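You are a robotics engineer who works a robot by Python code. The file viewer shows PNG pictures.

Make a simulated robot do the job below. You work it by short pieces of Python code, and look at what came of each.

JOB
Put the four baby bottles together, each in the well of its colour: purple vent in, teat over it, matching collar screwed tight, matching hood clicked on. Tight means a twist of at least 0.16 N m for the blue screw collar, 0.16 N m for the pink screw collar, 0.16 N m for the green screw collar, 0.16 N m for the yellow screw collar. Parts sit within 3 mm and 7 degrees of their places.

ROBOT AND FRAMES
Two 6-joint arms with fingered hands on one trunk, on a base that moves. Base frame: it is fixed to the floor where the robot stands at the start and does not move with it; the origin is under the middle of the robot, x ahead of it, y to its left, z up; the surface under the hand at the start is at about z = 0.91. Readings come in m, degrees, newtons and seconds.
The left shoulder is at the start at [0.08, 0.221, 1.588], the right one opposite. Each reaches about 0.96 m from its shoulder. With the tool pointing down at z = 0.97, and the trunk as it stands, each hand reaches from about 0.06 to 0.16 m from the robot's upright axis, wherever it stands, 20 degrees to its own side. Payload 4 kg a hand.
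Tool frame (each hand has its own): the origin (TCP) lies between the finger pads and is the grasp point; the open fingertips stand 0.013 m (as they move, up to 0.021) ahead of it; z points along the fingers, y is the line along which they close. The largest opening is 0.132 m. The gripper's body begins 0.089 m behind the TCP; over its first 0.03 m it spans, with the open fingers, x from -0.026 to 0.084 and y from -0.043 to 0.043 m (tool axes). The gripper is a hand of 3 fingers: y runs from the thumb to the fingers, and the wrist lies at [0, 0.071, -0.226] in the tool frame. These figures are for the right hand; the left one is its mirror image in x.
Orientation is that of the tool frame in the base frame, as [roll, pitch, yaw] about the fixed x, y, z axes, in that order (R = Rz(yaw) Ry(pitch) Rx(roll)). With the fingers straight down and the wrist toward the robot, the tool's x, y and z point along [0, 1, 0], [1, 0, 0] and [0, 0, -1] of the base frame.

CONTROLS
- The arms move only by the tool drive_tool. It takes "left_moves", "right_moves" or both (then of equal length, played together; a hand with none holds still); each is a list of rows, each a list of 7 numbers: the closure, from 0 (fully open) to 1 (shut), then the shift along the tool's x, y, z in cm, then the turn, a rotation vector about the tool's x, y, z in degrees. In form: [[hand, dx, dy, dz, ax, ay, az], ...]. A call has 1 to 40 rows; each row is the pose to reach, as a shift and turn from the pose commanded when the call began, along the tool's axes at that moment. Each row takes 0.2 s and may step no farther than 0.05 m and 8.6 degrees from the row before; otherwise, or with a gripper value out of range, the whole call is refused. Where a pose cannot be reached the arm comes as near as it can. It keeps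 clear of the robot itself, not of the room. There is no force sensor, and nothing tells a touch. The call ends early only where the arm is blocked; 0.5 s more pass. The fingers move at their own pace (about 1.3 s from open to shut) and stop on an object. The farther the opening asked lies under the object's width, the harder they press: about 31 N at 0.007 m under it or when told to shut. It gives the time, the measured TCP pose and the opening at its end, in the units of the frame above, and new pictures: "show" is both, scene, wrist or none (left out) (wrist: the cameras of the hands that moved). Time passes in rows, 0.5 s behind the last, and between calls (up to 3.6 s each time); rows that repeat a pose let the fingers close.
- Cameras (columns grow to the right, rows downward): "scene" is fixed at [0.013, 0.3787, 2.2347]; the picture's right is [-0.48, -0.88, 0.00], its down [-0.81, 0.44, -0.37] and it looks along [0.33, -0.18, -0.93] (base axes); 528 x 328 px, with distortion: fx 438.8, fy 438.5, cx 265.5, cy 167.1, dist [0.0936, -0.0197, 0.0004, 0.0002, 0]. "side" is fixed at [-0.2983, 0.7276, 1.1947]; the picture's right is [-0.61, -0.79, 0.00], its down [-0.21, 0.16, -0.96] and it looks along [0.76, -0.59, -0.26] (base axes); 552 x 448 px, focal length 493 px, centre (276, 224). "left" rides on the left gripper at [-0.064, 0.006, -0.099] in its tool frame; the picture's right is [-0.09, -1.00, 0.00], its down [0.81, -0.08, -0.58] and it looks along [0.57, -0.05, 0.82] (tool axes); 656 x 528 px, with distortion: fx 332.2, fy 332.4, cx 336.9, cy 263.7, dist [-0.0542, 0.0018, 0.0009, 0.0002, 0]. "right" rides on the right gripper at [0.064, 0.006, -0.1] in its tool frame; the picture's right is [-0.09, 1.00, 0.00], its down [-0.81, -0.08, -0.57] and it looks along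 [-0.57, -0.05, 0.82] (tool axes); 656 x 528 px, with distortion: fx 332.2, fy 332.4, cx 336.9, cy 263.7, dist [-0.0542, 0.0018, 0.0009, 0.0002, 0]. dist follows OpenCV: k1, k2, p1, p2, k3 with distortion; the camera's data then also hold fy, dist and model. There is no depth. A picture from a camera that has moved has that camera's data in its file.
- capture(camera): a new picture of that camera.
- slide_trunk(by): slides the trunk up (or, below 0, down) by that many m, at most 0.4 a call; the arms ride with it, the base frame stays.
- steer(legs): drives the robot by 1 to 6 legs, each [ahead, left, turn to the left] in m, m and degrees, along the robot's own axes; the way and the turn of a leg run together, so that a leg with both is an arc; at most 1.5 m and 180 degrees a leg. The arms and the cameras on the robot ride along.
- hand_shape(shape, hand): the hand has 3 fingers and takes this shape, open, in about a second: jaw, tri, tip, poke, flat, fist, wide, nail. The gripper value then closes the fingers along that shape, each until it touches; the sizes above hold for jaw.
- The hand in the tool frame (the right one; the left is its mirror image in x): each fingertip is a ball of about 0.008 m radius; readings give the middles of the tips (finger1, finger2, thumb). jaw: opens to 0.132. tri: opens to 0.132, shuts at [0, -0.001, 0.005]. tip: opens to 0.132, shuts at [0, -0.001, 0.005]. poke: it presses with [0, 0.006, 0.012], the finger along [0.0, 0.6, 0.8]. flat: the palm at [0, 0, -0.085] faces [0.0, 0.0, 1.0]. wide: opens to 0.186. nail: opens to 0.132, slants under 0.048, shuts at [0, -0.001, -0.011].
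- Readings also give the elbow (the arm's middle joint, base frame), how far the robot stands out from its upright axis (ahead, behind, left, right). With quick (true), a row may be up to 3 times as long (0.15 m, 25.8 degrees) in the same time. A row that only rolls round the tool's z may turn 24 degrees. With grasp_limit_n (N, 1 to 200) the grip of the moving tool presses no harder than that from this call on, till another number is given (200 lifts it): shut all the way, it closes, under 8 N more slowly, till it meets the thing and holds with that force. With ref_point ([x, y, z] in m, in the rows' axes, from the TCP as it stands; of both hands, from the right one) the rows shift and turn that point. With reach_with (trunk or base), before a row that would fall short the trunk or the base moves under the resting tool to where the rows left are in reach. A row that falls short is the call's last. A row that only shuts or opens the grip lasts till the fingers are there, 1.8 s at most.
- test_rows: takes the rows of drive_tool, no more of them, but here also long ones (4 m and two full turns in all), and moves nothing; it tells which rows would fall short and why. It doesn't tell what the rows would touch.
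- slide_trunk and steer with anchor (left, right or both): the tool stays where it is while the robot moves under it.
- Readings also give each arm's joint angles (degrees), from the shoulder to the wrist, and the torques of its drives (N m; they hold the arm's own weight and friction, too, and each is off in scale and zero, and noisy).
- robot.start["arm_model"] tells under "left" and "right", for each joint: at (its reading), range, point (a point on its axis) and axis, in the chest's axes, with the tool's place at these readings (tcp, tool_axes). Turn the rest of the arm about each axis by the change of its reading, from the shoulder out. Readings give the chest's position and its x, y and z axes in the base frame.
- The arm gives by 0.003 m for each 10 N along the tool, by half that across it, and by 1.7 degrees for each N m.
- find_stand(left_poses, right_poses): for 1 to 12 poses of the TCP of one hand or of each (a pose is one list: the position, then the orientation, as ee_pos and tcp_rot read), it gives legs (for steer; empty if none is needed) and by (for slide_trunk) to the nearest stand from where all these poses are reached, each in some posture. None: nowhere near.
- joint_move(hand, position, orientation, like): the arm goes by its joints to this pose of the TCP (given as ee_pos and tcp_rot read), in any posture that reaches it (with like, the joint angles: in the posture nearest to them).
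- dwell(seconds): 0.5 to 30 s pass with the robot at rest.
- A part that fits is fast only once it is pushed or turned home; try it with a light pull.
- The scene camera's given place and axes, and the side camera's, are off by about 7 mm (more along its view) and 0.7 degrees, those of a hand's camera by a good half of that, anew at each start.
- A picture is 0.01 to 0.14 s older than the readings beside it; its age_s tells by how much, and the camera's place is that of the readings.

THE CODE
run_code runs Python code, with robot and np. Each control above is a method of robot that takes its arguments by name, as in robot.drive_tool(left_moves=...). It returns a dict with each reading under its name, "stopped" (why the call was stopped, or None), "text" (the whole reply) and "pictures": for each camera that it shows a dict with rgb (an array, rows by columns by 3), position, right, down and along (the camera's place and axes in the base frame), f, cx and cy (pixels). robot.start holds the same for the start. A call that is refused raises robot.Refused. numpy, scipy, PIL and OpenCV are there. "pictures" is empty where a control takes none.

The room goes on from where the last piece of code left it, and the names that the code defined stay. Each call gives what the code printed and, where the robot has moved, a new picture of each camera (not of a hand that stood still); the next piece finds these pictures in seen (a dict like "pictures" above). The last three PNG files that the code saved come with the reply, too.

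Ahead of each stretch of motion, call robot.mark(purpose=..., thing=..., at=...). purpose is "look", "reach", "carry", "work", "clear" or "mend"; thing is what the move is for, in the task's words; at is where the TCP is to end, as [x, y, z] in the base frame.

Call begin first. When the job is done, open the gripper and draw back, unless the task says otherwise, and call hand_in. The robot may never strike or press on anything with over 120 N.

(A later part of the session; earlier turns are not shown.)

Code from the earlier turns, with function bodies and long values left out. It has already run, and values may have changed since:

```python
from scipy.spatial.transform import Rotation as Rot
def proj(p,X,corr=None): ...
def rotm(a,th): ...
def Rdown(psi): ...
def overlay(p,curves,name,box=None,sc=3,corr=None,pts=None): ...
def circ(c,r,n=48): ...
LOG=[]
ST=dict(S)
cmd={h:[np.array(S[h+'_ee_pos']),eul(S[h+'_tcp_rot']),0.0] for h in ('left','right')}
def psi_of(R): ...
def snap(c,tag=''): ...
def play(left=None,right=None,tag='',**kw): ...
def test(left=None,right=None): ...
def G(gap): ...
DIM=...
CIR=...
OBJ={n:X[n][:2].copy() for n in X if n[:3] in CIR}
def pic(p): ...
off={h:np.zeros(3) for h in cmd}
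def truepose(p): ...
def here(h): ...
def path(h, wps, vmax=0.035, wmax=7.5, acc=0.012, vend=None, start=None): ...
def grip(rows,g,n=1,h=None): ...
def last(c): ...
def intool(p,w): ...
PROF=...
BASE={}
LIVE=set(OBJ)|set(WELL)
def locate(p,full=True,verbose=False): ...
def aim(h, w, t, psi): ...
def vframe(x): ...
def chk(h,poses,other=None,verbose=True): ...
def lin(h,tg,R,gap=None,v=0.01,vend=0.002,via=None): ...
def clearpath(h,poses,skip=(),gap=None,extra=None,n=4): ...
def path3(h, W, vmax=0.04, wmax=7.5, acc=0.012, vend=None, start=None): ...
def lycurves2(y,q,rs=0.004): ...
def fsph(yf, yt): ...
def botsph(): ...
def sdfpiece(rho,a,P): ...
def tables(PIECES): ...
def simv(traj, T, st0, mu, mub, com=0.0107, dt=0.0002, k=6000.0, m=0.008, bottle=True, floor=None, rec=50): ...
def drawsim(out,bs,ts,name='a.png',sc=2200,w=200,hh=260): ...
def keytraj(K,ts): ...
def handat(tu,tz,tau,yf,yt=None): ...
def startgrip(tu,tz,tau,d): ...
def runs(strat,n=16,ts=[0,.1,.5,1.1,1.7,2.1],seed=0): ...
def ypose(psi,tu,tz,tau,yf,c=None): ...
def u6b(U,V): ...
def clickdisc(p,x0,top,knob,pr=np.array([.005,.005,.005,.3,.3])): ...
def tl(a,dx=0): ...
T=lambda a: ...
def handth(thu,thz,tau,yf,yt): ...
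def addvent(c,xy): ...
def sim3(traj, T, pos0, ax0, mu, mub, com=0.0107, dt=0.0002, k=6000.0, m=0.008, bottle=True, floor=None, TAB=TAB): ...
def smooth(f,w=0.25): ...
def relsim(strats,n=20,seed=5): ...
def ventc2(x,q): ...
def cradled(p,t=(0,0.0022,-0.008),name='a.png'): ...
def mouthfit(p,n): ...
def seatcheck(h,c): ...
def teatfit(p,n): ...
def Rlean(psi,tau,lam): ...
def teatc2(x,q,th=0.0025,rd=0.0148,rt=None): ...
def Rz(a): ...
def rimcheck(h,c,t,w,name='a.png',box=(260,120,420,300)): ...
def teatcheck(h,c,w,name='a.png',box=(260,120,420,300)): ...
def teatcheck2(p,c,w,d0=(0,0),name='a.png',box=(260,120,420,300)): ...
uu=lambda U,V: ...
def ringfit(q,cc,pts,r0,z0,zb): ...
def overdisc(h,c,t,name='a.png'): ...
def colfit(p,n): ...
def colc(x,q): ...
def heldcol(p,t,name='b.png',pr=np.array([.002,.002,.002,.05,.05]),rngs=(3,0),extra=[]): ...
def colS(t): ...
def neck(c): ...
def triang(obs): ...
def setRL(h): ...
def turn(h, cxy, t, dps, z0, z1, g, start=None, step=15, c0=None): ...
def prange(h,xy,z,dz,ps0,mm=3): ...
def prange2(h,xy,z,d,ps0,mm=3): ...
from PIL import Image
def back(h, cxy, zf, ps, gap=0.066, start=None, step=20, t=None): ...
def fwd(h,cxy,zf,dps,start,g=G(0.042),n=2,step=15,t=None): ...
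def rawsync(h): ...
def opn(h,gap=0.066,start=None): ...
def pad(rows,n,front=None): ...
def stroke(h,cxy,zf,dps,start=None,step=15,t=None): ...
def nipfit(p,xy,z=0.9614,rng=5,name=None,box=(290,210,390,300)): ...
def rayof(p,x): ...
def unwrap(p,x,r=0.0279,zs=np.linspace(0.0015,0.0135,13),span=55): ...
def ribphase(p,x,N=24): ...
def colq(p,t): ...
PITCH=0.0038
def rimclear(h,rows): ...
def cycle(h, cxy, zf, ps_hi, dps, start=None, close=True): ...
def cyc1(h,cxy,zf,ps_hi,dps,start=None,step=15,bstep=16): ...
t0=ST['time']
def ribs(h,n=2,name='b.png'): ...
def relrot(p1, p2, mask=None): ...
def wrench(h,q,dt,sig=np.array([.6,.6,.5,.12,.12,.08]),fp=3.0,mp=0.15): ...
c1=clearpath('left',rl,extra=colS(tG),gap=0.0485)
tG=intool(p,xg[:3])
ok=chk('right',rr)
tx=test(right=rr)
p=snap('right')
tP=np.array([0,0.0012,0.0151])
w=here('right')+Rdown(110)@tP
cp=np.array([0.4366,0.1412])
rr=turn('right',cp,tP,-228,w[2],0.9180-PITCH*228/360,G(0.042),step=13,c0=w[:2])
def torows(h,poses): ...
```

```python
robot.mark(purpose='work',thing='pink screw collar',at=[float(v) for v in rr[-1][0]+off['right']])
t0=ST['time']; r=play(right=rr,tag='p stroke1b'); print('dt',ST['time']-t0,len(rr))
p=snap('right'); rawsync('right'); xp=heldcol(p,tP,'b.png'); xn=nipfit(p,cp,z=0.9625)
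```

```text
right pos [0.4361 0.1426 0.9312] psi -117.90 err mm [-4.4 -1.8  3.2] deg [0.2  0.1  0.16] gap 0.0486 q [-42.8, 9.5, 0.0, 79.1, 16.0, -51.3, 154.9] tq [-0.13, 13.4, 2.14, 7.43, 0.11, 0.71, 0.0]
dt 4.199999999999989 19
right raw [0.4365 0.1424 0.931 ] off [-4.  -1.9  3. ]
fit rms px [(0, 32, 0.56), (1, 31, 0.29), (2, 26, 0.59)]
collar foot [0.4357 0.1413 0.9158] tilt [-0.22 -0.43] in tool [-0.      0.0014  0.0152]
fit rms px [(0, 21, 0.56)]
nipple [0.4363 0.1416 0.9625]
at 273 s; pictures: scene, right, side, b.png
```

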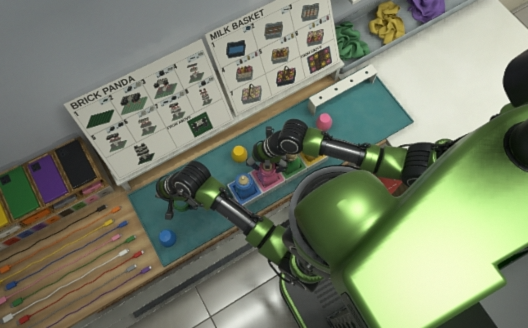

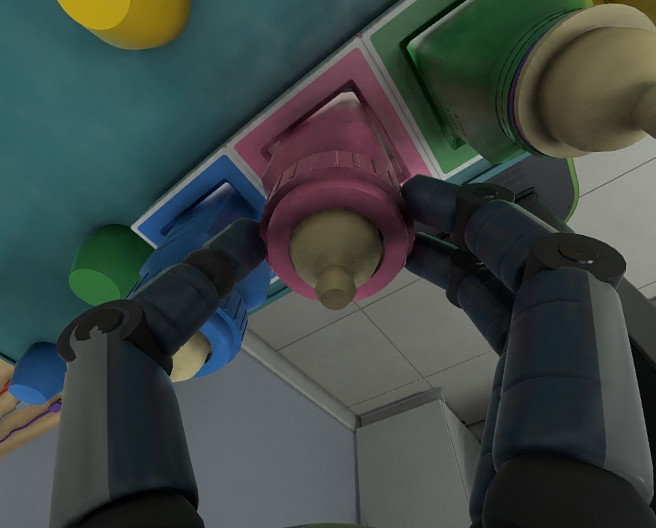

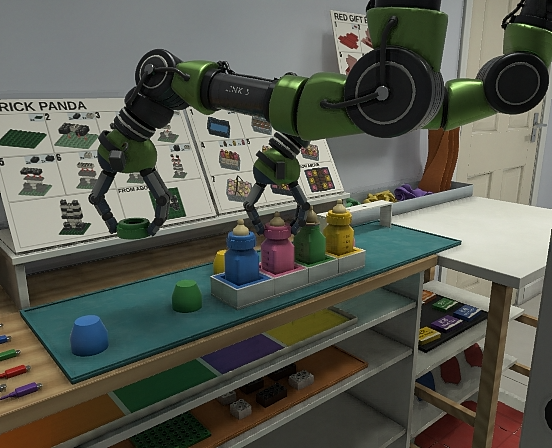

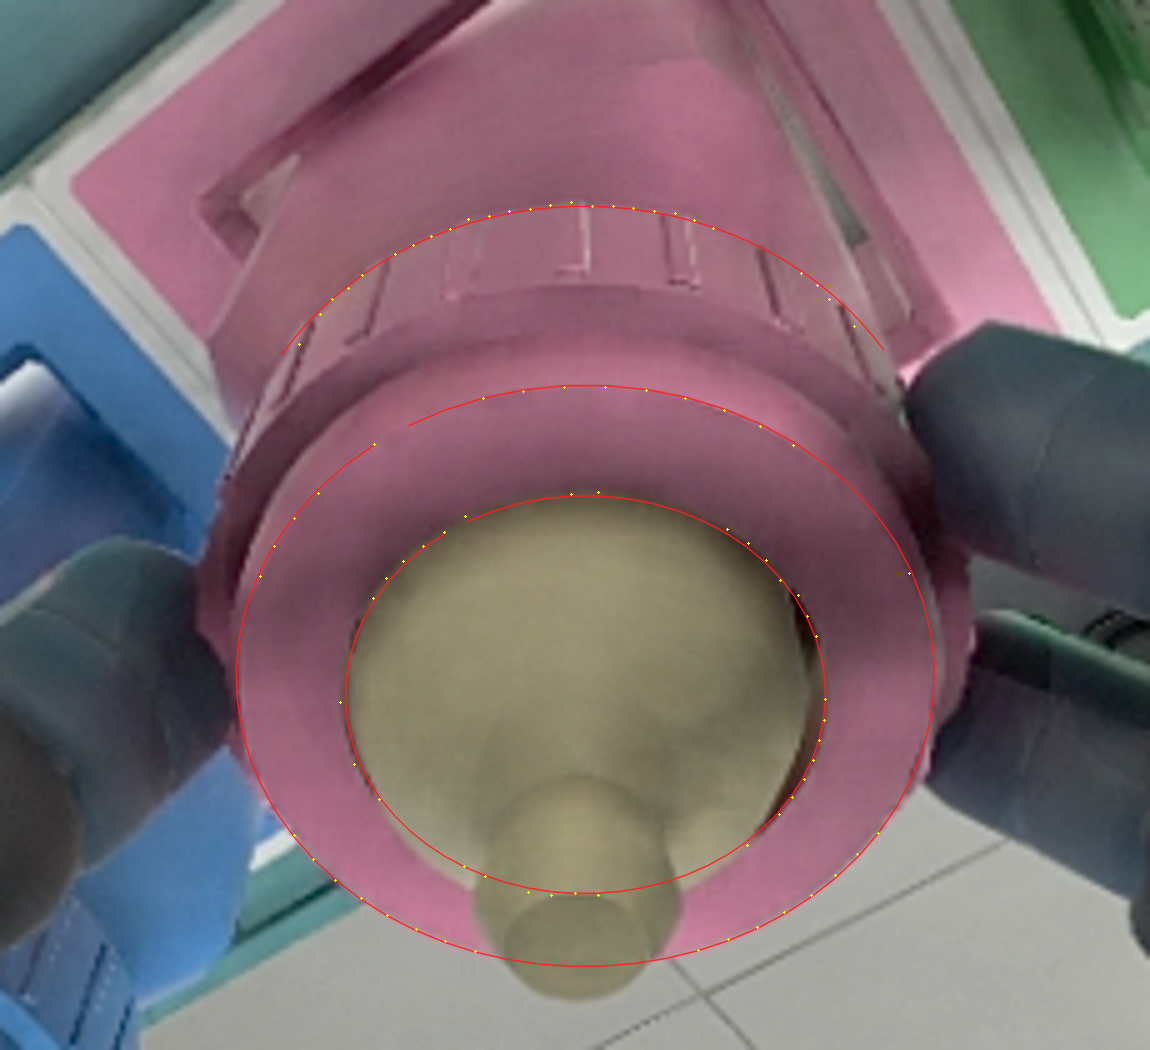

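```python
off['right']=np.array([-0.0036,-0.0019,0.0029]); cp=np.array([0.4364,0.1412]); zp=0.9158; TS=np.array([0,0.0012,0.013])
rr=opn('right'); w=here('right')+Rdown(-118)@TS
rr+=turn('right',cp,TS,332,w[2],zp,G(0.066),start=rr[-1],step=16,c0=w[:2]); rr=grip(rr,G(0.042))
c1=clearpath('right',rr[:-1],gap=0.066,skip=('obs@p',)); ok=chk('right',rr); tx=test(right=rr); print(tx); assert ok and 'every row' in tx and c1>0.005
robot.mark(purpose='work',thing='pink screw collar',at=[float(v) for v in rr[-1][0]+off['right']])
t0=ST['time']; r=play(right=rr,tag='p back',grasp_limit_n=12); print('dt',ST['time']-t0,len(rr))
p=snap('right'); rawsync('right'); xp=heldcol(p,TS,'b.png'); print(ribphase(p,xp)[:3])
```

```text
clear mm [('asm@b', 5.6), ('teat@g', 10.5), ('obs@g', 11.0), ('obs@b', 13.5)]
right 24 rows; joint margin 7 at 10 arm gap 0.06 q end [ -47.   11.    0.   77.  -11.  -49. -163.]
every row is in reach
right fingertips at the last pose, as now bent (base frame): [[0.417, 0.114, 0.923], [0.404, 0.134, 0.923], [0.464, 0.16, 0.924]]
right pos [0.437  0.1422 0.9292] psi -146.20 err mm [-4.  -1.6  3.3] deg [ 0.03  0.06 -0.14] gap 0.047 q [-47.2, 9.2, 0.0, 79.2, -11.1, -49.8, -162.4] tq [-0.41, 12.51, 1.55, 7.89, 0.03, 0.39, 0.17]
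dt 7.199999999999989 24
right raw [0.4372 0.1415 0.9297] off [-3.8 -2.3  3.8]
fit rms px [(0, 44, 0.6), (1, 35, 0.54), (2, 27, 0.36)]
collar foot [0.4357 0.1409 0.9167] tilt [-0.13 -0.1 ] in tool [-0.0004  0.0015  0.013 ]
(np.float64(-5.136146265319037), np.float64(0.2543378211621358), np.float64(-146.1858238608679))
at 280 s; pictures: scene, right, side, b.png
```

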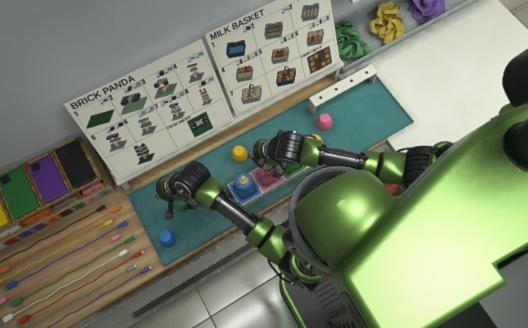

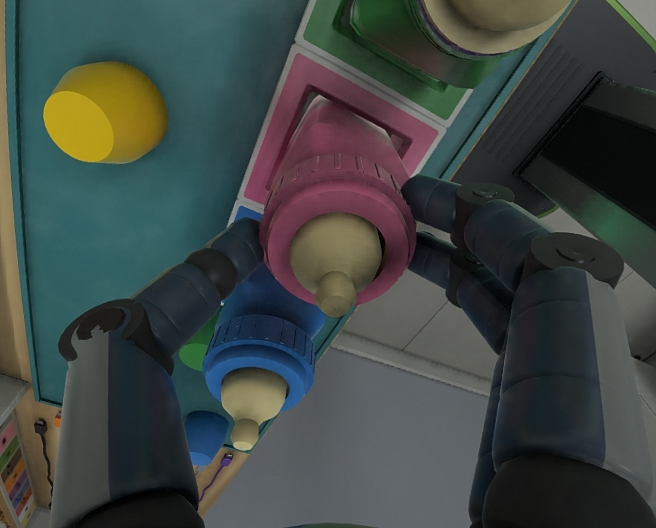

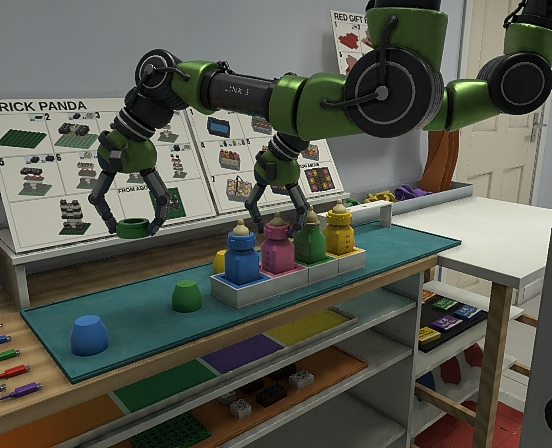

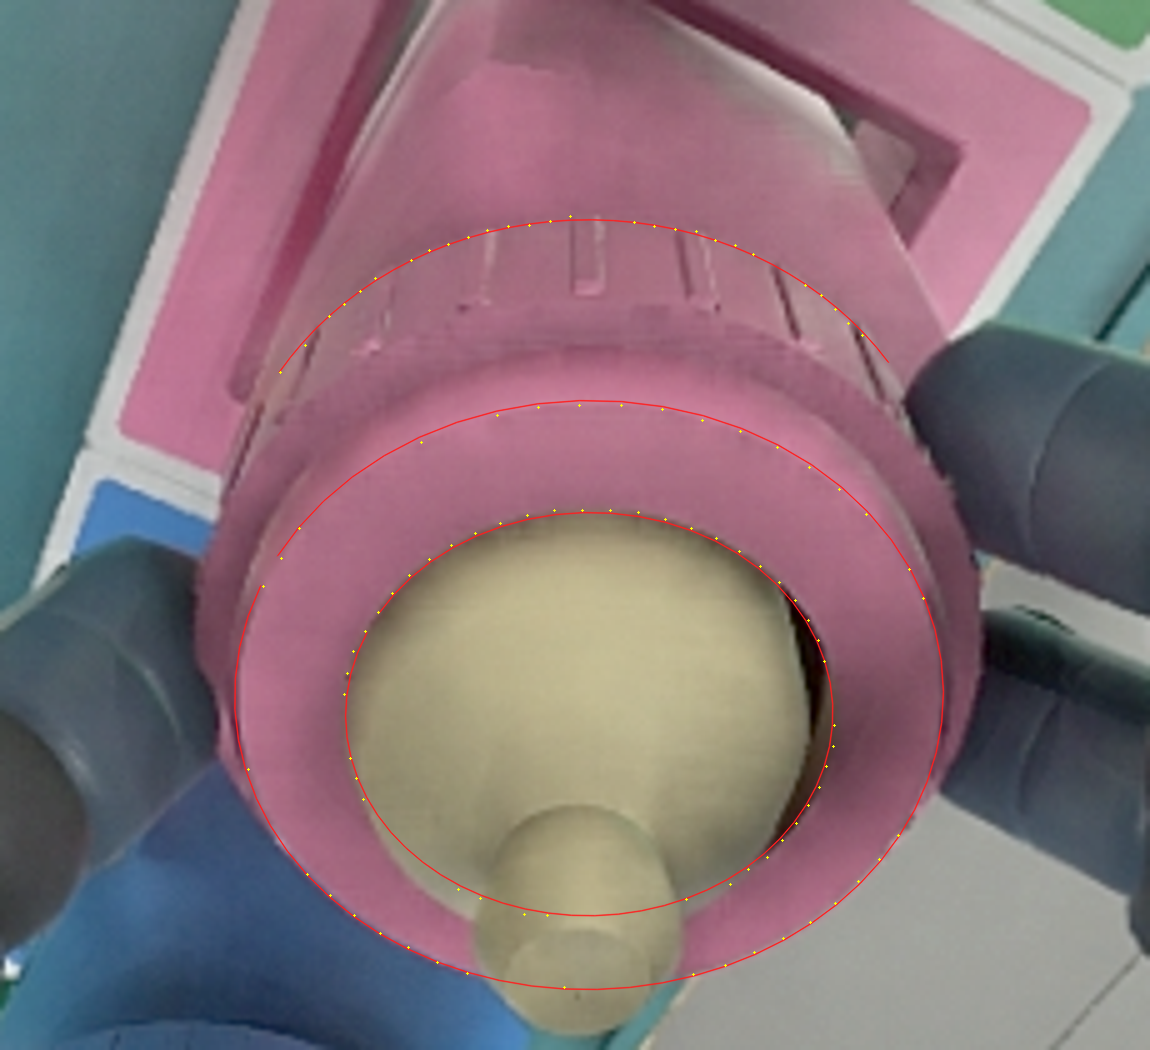

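```python
off['right']=np.array([-0.0036,-0.0019,0.0031]); w=here('right')+Rdown(214)@TS; print(w)
def longturn(h,cxy,t,dps,z0,z1,g,c0,step=14,tail=(10,7,4)):
    R0=cmd[h][1]; body=abs(dps)-sum(tail)-7; n=int(np.ceil(body/step)); st=[7]+[body/n]*n+list(tail); S=np.cumsum(st)/abs(dps); rows=[]
    for s in S:
        R=R0@rotm([0,0,1],-np.radians(s*dps)); c=np.array(c0)+min(1,4*s)*(np.array(cxy)-np.array(c0))
        rows.append((np.r_[c,z0+s*(z1-z0)]-Rdown(psi_of(R))@t-off[h],R,g))
    return rows
rr=longturn('right',cp,TS,-280,w[2],0.9131,G(0.042),w[:2])
ok=chk('right',rr); tx=test(right=rr); print(tx); assert ok and 'every row' in tx
robot.mark(purpose='work',thing='pink screw collar',at=[float(v) for v in rr[-1][0]+off['right']])
t0=ST['time']; r=play(right=rr,tag='p stroke2'); print('dt',ST['time']-t0,len(rr))
p=snap('right'); rawsync('right'); xp=heldcol(p,TS,'a.png'); ribs('right',2)
```

```text
[0.4364 0.1412 0.916 ]
right 22 rows; joint margin 8 at 10 arm gap 0.061 q end [-38.  19.   0.  65.  40. -76.  96.]
every row is in reach
right fingertips at the last pose, as now bent (base frame): [[0.46, 0.118, 0.92], [0.438, 0.107, 0.92], [0.423, 0.171, 0.921]]
right pos [0.4328 0.1416 0.9263] psi -65.50 err mm [-6.7 -2.6  3.3] deg [0.08 0.28 0.56] gap 0.0471 q [-37.8, 17.2, 0.0, 67.7, 40.2, -77.7, 97.1] tq [0.27, 15.33, 1.31, 7.61, 0.07, 1.23, 0.05]
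dt 5.0 22
right raw [0.4327 0.1413 0.9263] off [-6.8 -2.9  3.3]
fit rms px [(0, 26, 0.61), (1, 12, 0.98), (2, 30, 1.73)]
collar foot [0.4295 0.1385 0.9084] tilt [-2.12  6.  ] in tool [-0.004   0.0013  0.0179]
209 phase -5.1 amp 0.25 psi -146.19
210 phase -3.0 amp 0.09 psi -65.51
at 285 s; pictures: scene, right, side, a.png, b.png
```

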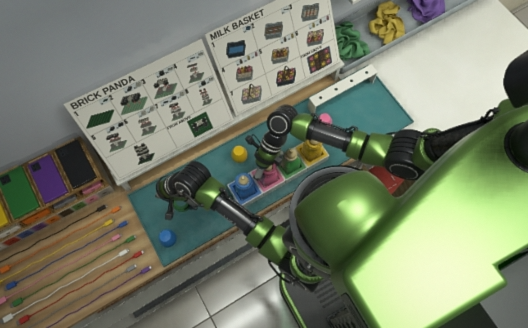

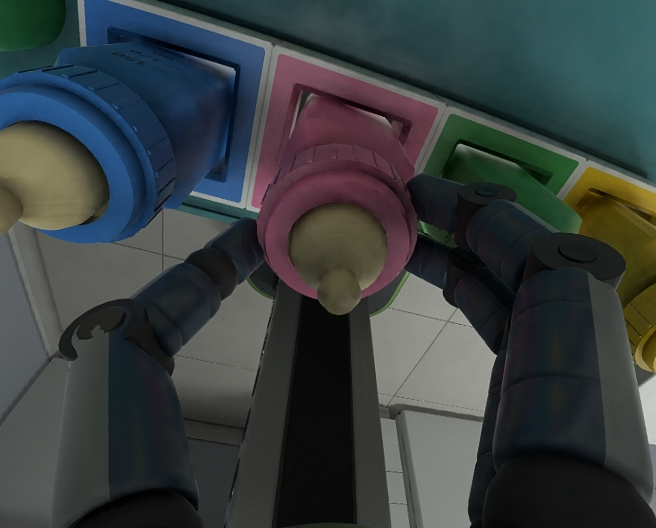

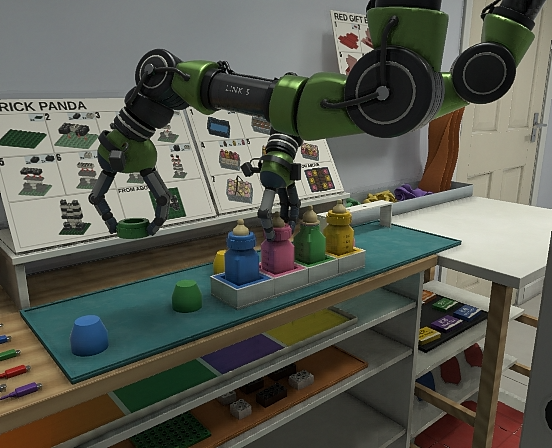

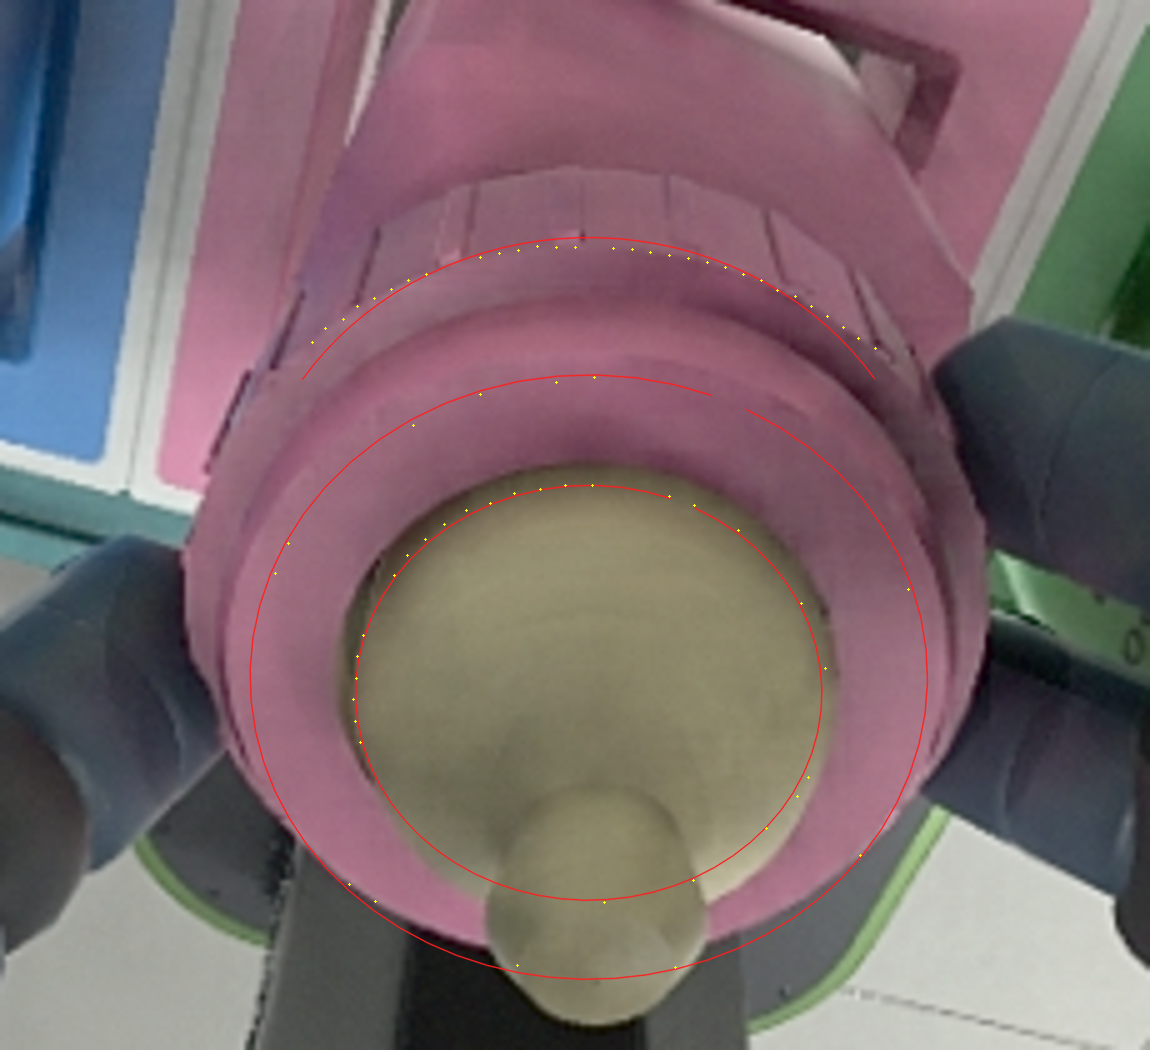

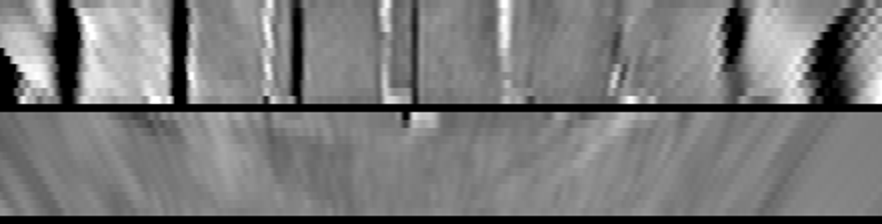

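```python
p1=last('right'); t1=np.array(ST['right_joint torques']); xp=heldcol(p1,TS+[0.003,0,0],'a.png',rngs=(6,0)); print(ST['right_fingertips'])
robot.mark(purpose='clear',thing='pink screw collar',at=[float(v) for v in here('right')])
r=play(right=opn('right'),tag='p open')
p2=snap('right'); rawsync('right'); o,R=truepose(p2); xp=heldcol(p2,R.T@(np.r_[cp,0.913]-o),'b.png',rngs=(6,0))
relrot(p1,p2); d=t1-np.array(ST['right_joint torques']); print(d); w_=wrench('right',ST['right_joint angles'],d)
```

```text
fit rms px [(0, 36, 0.69), (1, 28, 0.6), (2, 26, 0.39)]
collar foot [0.4362 0.1409 0.9139] tilt [0.04 0.28] in tool [0.0031 0.0018 0.0124]
[[0.0117, 0.0328, 0.0055], [-0.0132, 0.0314, 0.0048], [0.0, -0.0318, 0.0038]]
right pos [0.4358 0.1419 0.9262] psi -66.10 err mm [-3.7 -2.3  3.2] deg [ 0.33 -0.04 -0.04] gap 0.0648 q [-37.8, 17.0, 0.0, 68.0, 39.9, -77.2, 97.4] tq [-0.24, 14.16, 1.21, 6.42, 0.64, 0.31, 0.04]
right raw [0.4353 0.1422 0.9261] off [-4.2 -2.   3.1]
fit rms px [(0, 39, 0.55), (1, 42, 0.52), (2, 27, 0.43)]
collar foot [0.4363 0.1415 0.9133] tilt [-0.04  0.21] in tool [0.0005 0.0011 0.0128]
image turn deg -0.72 n 30 120 shift [0.18 6.8 ]
[ 0.51  1.17  0.1   1.19 -0.57  0.92  0.01]
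F [ 3.   0.3 -0.4] M [-0.08 -0.12 -0.4 ] Mz sd 0.1 exact [-0.84 -0.3   1.87 -0.17 -1.11 -0.71]
at 287 s; pictures: scene, right, side, a.png, b.png
```

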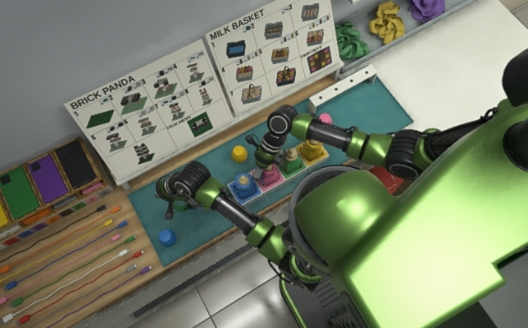

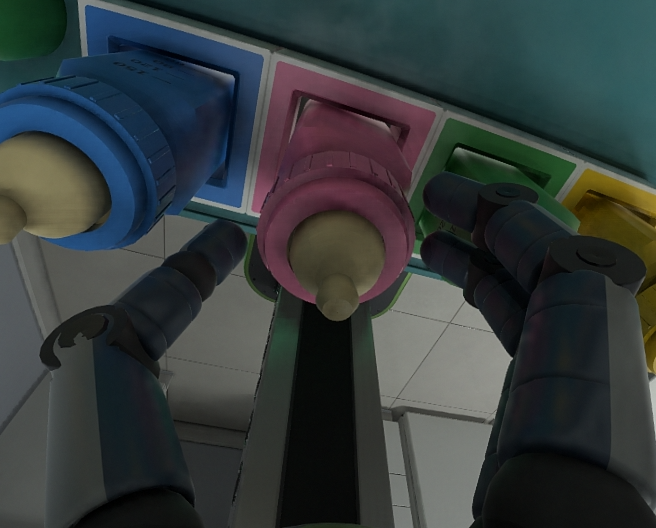

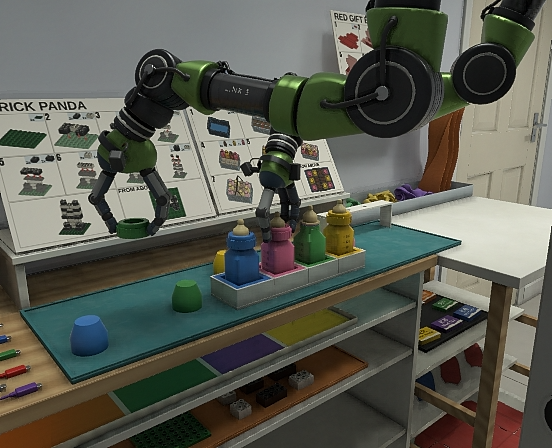

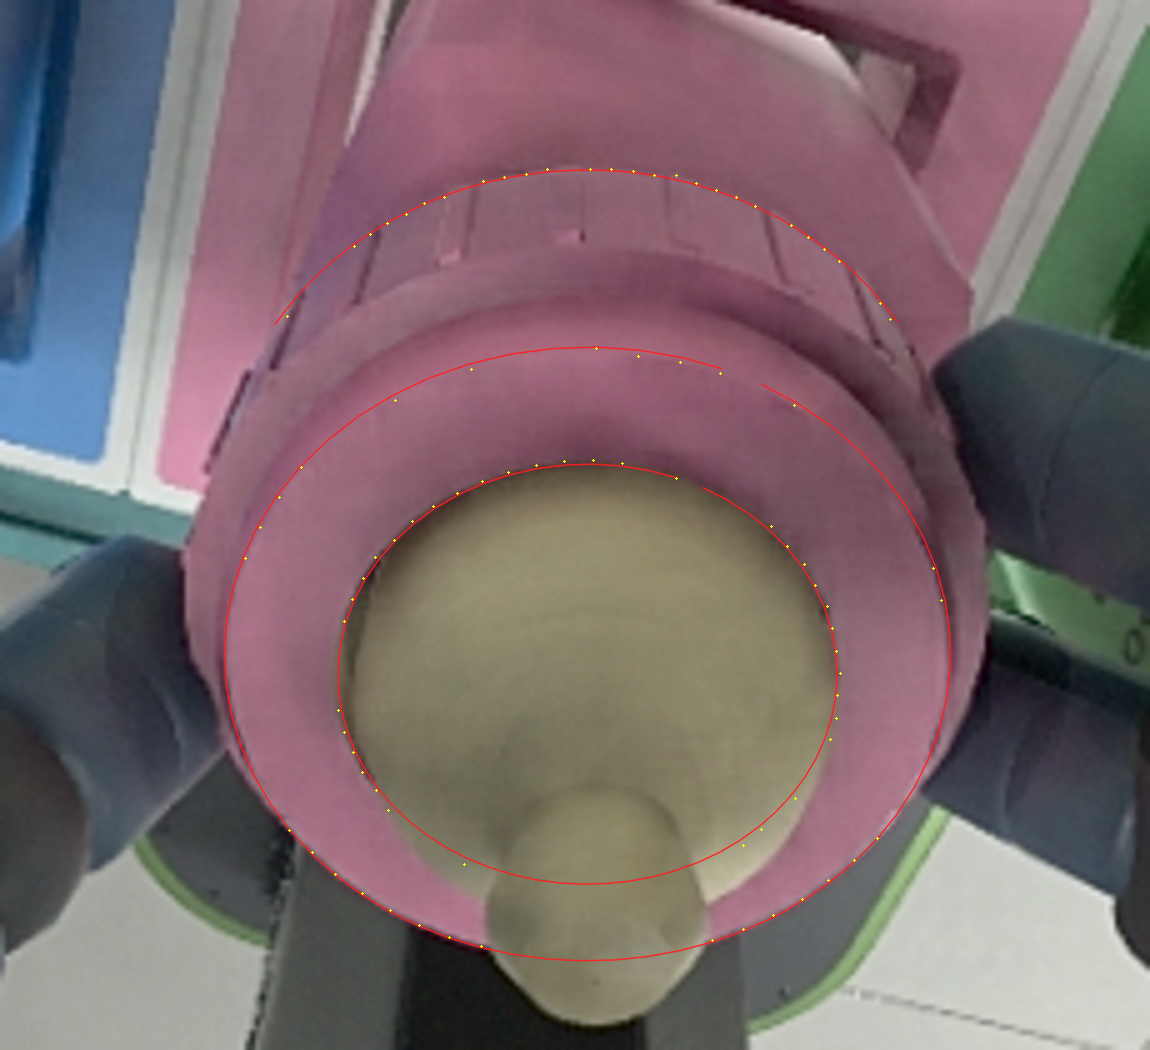

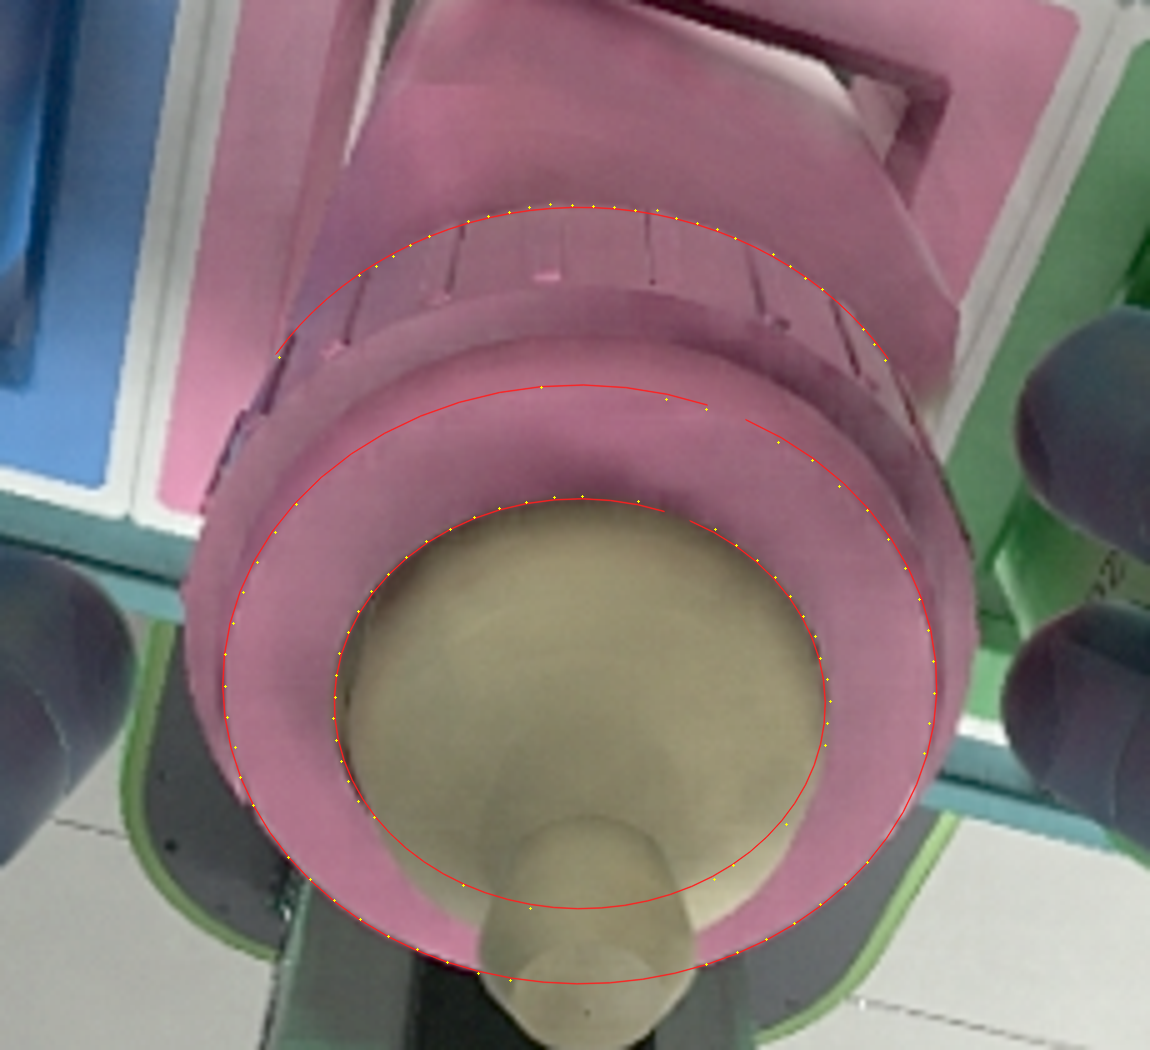

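```python
OBJ['asm@p']=np.array([0.4363,0.1413]); BASE['asm@p']=('as',); LIVE.add('asm@p'); LIVE.discard('teat@p')
print(PROF['hoo'],CIR['hoo'])
def revsil(pf,x,q,n=14):
    # left and right outline of a body of revolution (profile z,r) standing at x
    pf=np.array(pf); R=vframe(x); c=R.T@(q['position']-x[:3]); a0=np.arctan2(c[1],c[0]); D=np.hypot(c[0],c[1]); out=[]
    z=np.linspace(pf[0,0]+0.001,pf[-1,0]-0.001,n); r=np.interp(z,pf[:,0],pf[:,1]); dr=(np.interp(z+.0008,pf[:,0],pf[:,1])-np.interp(z-.0008,pf[:,0],pf[:,1]))/.0016
    cs=(r+dr*(c[2]-z))/D; ok=np.abs(cs)<0.995; a=np.arccos(np.clip(cs,-1,1))
    for sg in (-1,1): out.append(np.c_[r*np.cos(a0+sg*a),r*np.sin(a0+sg*a),z][ok]@R.T+x[:3])
    return out
ims=[]
for n,ids in (('hood_g',(170,)),('hood_y',(209,)),('hood_p',(174,)),('hood_b',(209,))):
    for i in ids:
        p=LOG[i]; q=pic(p); x=np.r_[OBJ[n],DIM['Z0'],0,0]; uv=proj(q,(x[:3]+[0,0,0.022])[None])[0]; box=tuple(int(v) for v in (uv[0]-80,uv[1]-80,uv[0]+80,uv[1]+80))
        q=dict(q,rgb=np.clip((q['rgb']/255.)**0.7*320,0,255).astype(np.uint8))
        ims.append(overlay(q,[s for s in revsil(PROF['hoo'],x,q) if len(s)>1]+[circ(x[:3]+[0,0,DIM['hh']],DIM['hr'],40),circ(x[:3],PROF['hoo'][0][1],40)],None,box,3.5))
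Image.fromarray(np.vstack([np.hstack(ims[:2]),np.hstack(ims[2:])])).save('a.png')
ps=last('side'); Image.fromarray(ps['rgb']).crop((50,260,230,380)).resize((1080,720),Image.BICUBIC).save('b.png')
```

```text
[(0, 0.028), (0.02, 0.027), (0.044, 0.0185)] [('hh', 'hr')]
at 287 s; pictures: a.png, b.png
```

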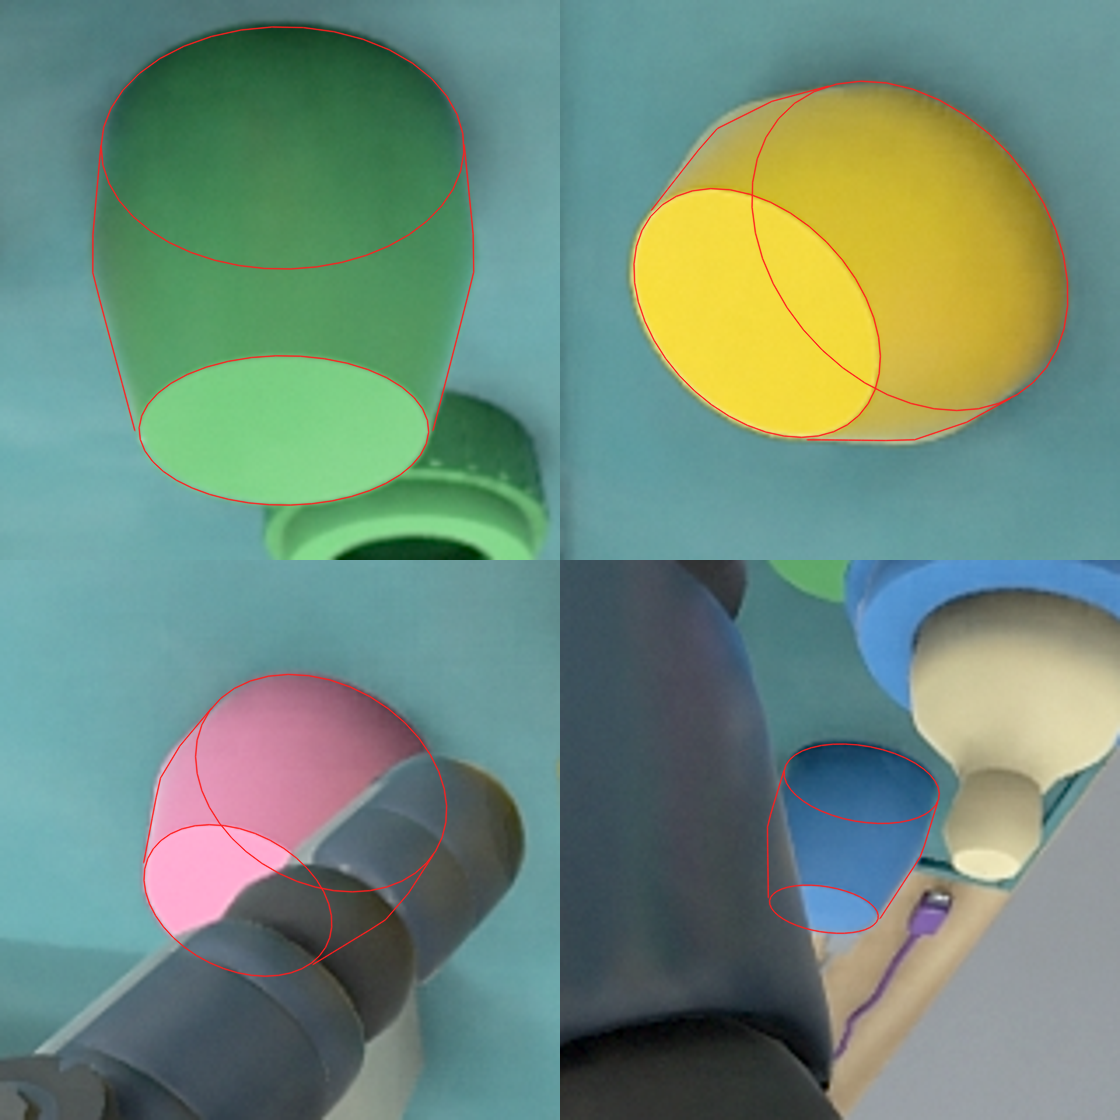

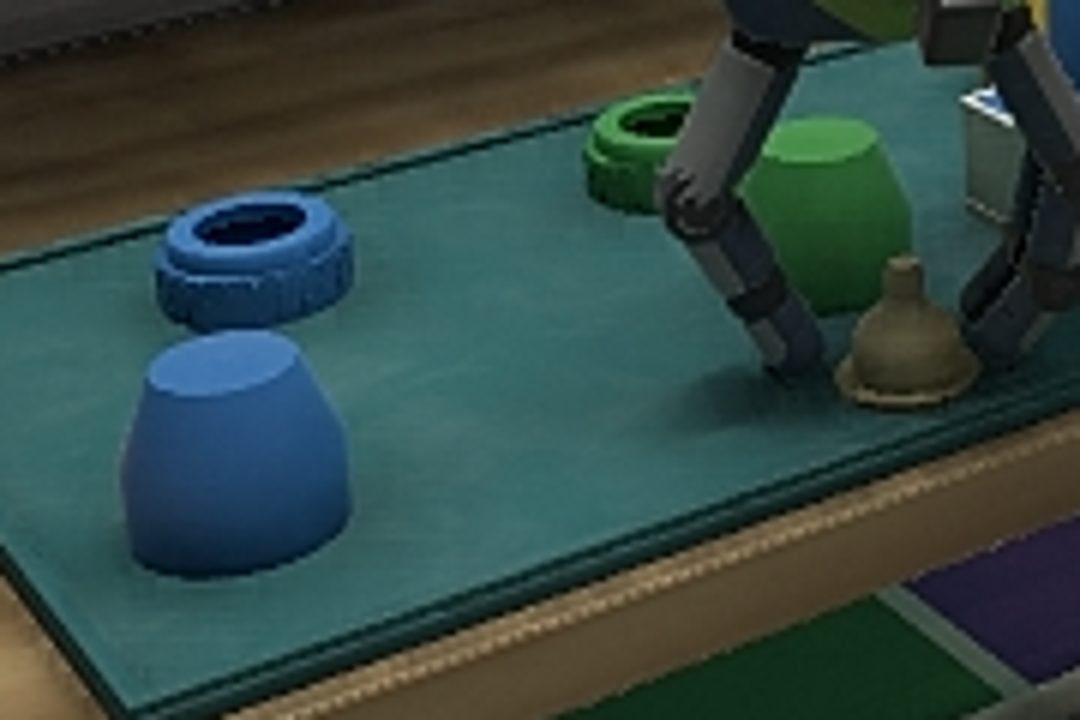

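```python
PROF['hoo']=[(0,0.028),(0.018,0.0276),(0.024,0.0263),(0.0442,0.0182)]
TH=np.array([0,0.0013,0.0195]); off['right']=np.array([-0.0038,-0.002,0.003]); a=here('right')
print(prange('left',OBJ['teat@g'],0.962,0.06,-140),prange('left',OBJ['teat@g'],1.0,0.06,-140))
psS=-97; hv=aim('left',np.r_[OBJ['teat@g'],0.946],tG,psS)
rl0=path('left',[(np.array([0.445,0.30,1.005]),-122,None,0.05,0.035),(np.r_[hv[:2],1.0],-105,None,0.016,0.035),(hv,psS,None,0,0.010)],vmax=0.035)
clearpath('left',rl0,extra=colS(tG),gap=0.0485)
for psH in (-85,-100,-115):
    gH=aim('right',np.r_[OBJ['hood_p'],DIM['Z0']],TH,psH)
    rr=path3('right',[(a+[0,0,0.075],Rdown(-70),G(0.066),0.03,0.03),(np.r_[gH[:2]+[-0.01,0.02],0.985],Rdown(psH),G(0.066),0.06,0.04),(gH+[0,0,0.045],Rdown(psH),G(0.066),0,0.03)])
    print(psH,len(rr),len(rl0)); clearpath('right',rr)
    sv=cmd['right']; cmd['right']=list(rr[-1]); r2=lin('right',gH,Rdown(psH)); clearpath('right',r2,skip=('hood_p',)); cmd['right']=sv
    rl=[tuple(cmd['left'])]*3+rl0; n=max(len(rl),len(rr)); chk('right',pad(rr,n)+r2,pad(rl,n)); chk('left',pad(rl,n),pad(rr,n))
```

```text
[(-196, 32), (-96, 4)] [(-196, 27), (-104, 4)]
clear mm [('teat@g', 8.2), ('obs@g', 23.2), ('asm@p', 24.9), ('asm@b', 26.8)]
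-85 15 17
clear mm [('asm@p', 5.8), ('teat@g', 11.2), ('asm@b', 11.6), ('obs@g', 11.7)]
clear mm [('mat', 6.2), ('rack', 17.9), ('wells', 24.1), ('shelf', 41.2)]
right 25 rows; joint margin 21 at 9 arm gap 0.097 q end [ -2.  20.   0.  46.  42. -74.  72.]
left 20 rows; joint margin 4 at 16 arm gap 0.097 q end [ -33.    7.    0.   87.  -38. -110.  -72.]
-100 15 17
clear mm [('asm@p', 5.8), ('teat@g', 11.2), ('asm@b', 11.6), ('obs@g', 11.7)]
clear mm [('mat', 6.2), ('rack', 31.0), ('wells', 37.6), ('shelf', 43.5)]
right 25 rows; joint margin 28 at 8 arm gap 0.097 q end [ -2.  16.   0.  52.  43. -66.  84.]
left 20 rows; joint margin 4 at 16 arm gap 0.097 q end [ -33.    7.    0.   87.  -38. -110.  -72.]
-115 15 17
clear mm [('asm@p', 5.8), ('teat@g', 11.2), ('asm@b', 11.6), ('obs@g', 11.7)]
clear mm [('mat', 6.2), ('rack', 23.8), ('shelf', 49.8), ('wells', 51.2)]
right 25 rows; joint margin 31 at 3 arm gap 0.097 q end [ -3.  13.   0.  57.  43. -56.  98.]
left 20 rows; joint margin 4 at 16 arm gap 0.097 q end [ -33.    7.    0.   87.  -38. -110.  -72.]
at 287 s; pictures: none, as the robot has not moved
```

```python
psH=-105; gH=aim('right',np.r_[OBJ['hood_p'],DIM['Z0']],TH,psH)
rr=path3('right',[(a+[0,0,0.075],Rdown(-70),G(0.066),0.03,0.03),(np.r_[gH[:2]+[-0.01,0.02],0.985],Rdown(psH),G(0.066),0.06,0.04),(gH+[0,0,0.045],Rdown(psH),G(0.066),0,0.03)])
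rl=[tuple(cmd['left'])]*2+rl0; n=max(len(rl),len(rr)); rl=pad(rl,n); rr=pad(rr,n)
c1=clearpath('right',rr); ok=chk('left',rl,rr) and chk('right',rr,rl); tx=test(left=rl,right=rr); print(tx); assert ok and 'every row' in tx and c1>0.004
robot.mark(purpose='carry',thing='green screw collar',at=[float(v) for v in hv])
r=play(left=rl,right=rr,tag='col_g hover, to hood_p',grasp_limit_n=10)
p=snap('right'); locate(p,False); wh=colfit(p,'hood_p')
p=snap('left'); LIVE.discard('teat@g'); locate(p,False); xg=heldcol(p,tG,'b.png'); tG=intool(p,xg[:3]); xn=nipfit(p,OBJ['teat@g'],z=0.9625,name='a.png',box=(290,205,390,295)); print(OBJ['teat@g'],OBJ['vent@g'],OBJ['bot@g'])
```

```text
clear mm [('asm@p', 5.8), ('teat@g', 11.2), ('asm@b', 11.6), ('obs@g', 11.7)]
left 19 rows; joint margin 4 at 15 arm gap 0.097 q end [ -33.    7.    0.   87.  -38. -110.  -72.]
right 19 rows; joint margin 30 at 4 arm gap 0.097 q end [ -2.  11.   0.  67.  40. -70.  95.]
every row is in reach
left fingertips at the last pose, as now bent (base frame): [[0.426, 0.024, 0.955], [0.45, 0.022, 0.955], [0.445, 0.086, 0.956]]
right fingertips at the last pose, as now bent (base frame): [[0.528, -0.18, 0.868], [0.505, -0.174, 0.868], [0.538, -0.099, 0.868]]
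left pos [0.4415 0.0547 0.9603] psi -96.50 err mm [-0.2 -1.   0.5] deg [-0.07  0.01  0.34] gap 0.0484 q [-34.0, 6.4, 0.0, 88.1, -37.7, -110.7, -71.2] tq [-0.08, 9.54, -0.04, 8.22, -0.59, -0.14, -0.16]
right pos [ 0.5271 -0.1407  0.8724] psi -104.70 err mm [-3.7 -4.2  2. ] deg [-0.1   0.01  0.15] gap 0.0652 q [-2.0, 9.5, 0.0, 69.3, 40.2, -70.6, 95.6] tq [-1.79, 12.19, 1.77, 5.91, 0.66, 0.29, 0.08]
pic 212 PC [-0.2 -0.   0.3] [-0.11 -0.67  0.22] used ['hole1', 'hood_p'] dropped []
right true [ 0.527  -0.14    0.8733] off mm [-3.9 -3.5  2.9] rot [-0.2  -0.7   0.32]
hood_p seen at [ 0.5267 -0.1397] pts [56] rms 0.15 map [ 0.5267 -0.1397]
pic 213 PC [ 0.   0.3 -0.7] [-0.07 -0.06 -0.27] used ['asm@p', 'asm@y', 'hole2'] dropped []
left true [0.4414 0.0549 0.96  ] off mm [-0.3 -0.8  0.3] rot [-0.16 -0.07  0.03]
fit rms px [(0, 53, 0.34), (1, 43, 0.53), (2, 18, 0.92)]
collar foot [0.4395 0.0532 0.9467] tilt [0.05 1.99] in tool [-0.0017  0.0019  0.0133]
fit rms px [(0, 20, 0.49)]
nipple [0.4395 0.0534 0.9625]
[0.4392 0.0534] [0.4381 0.0543] [0.4384 0.0541]
at 291 s; pictures: scene, right, left, side, b.png, a.png
```

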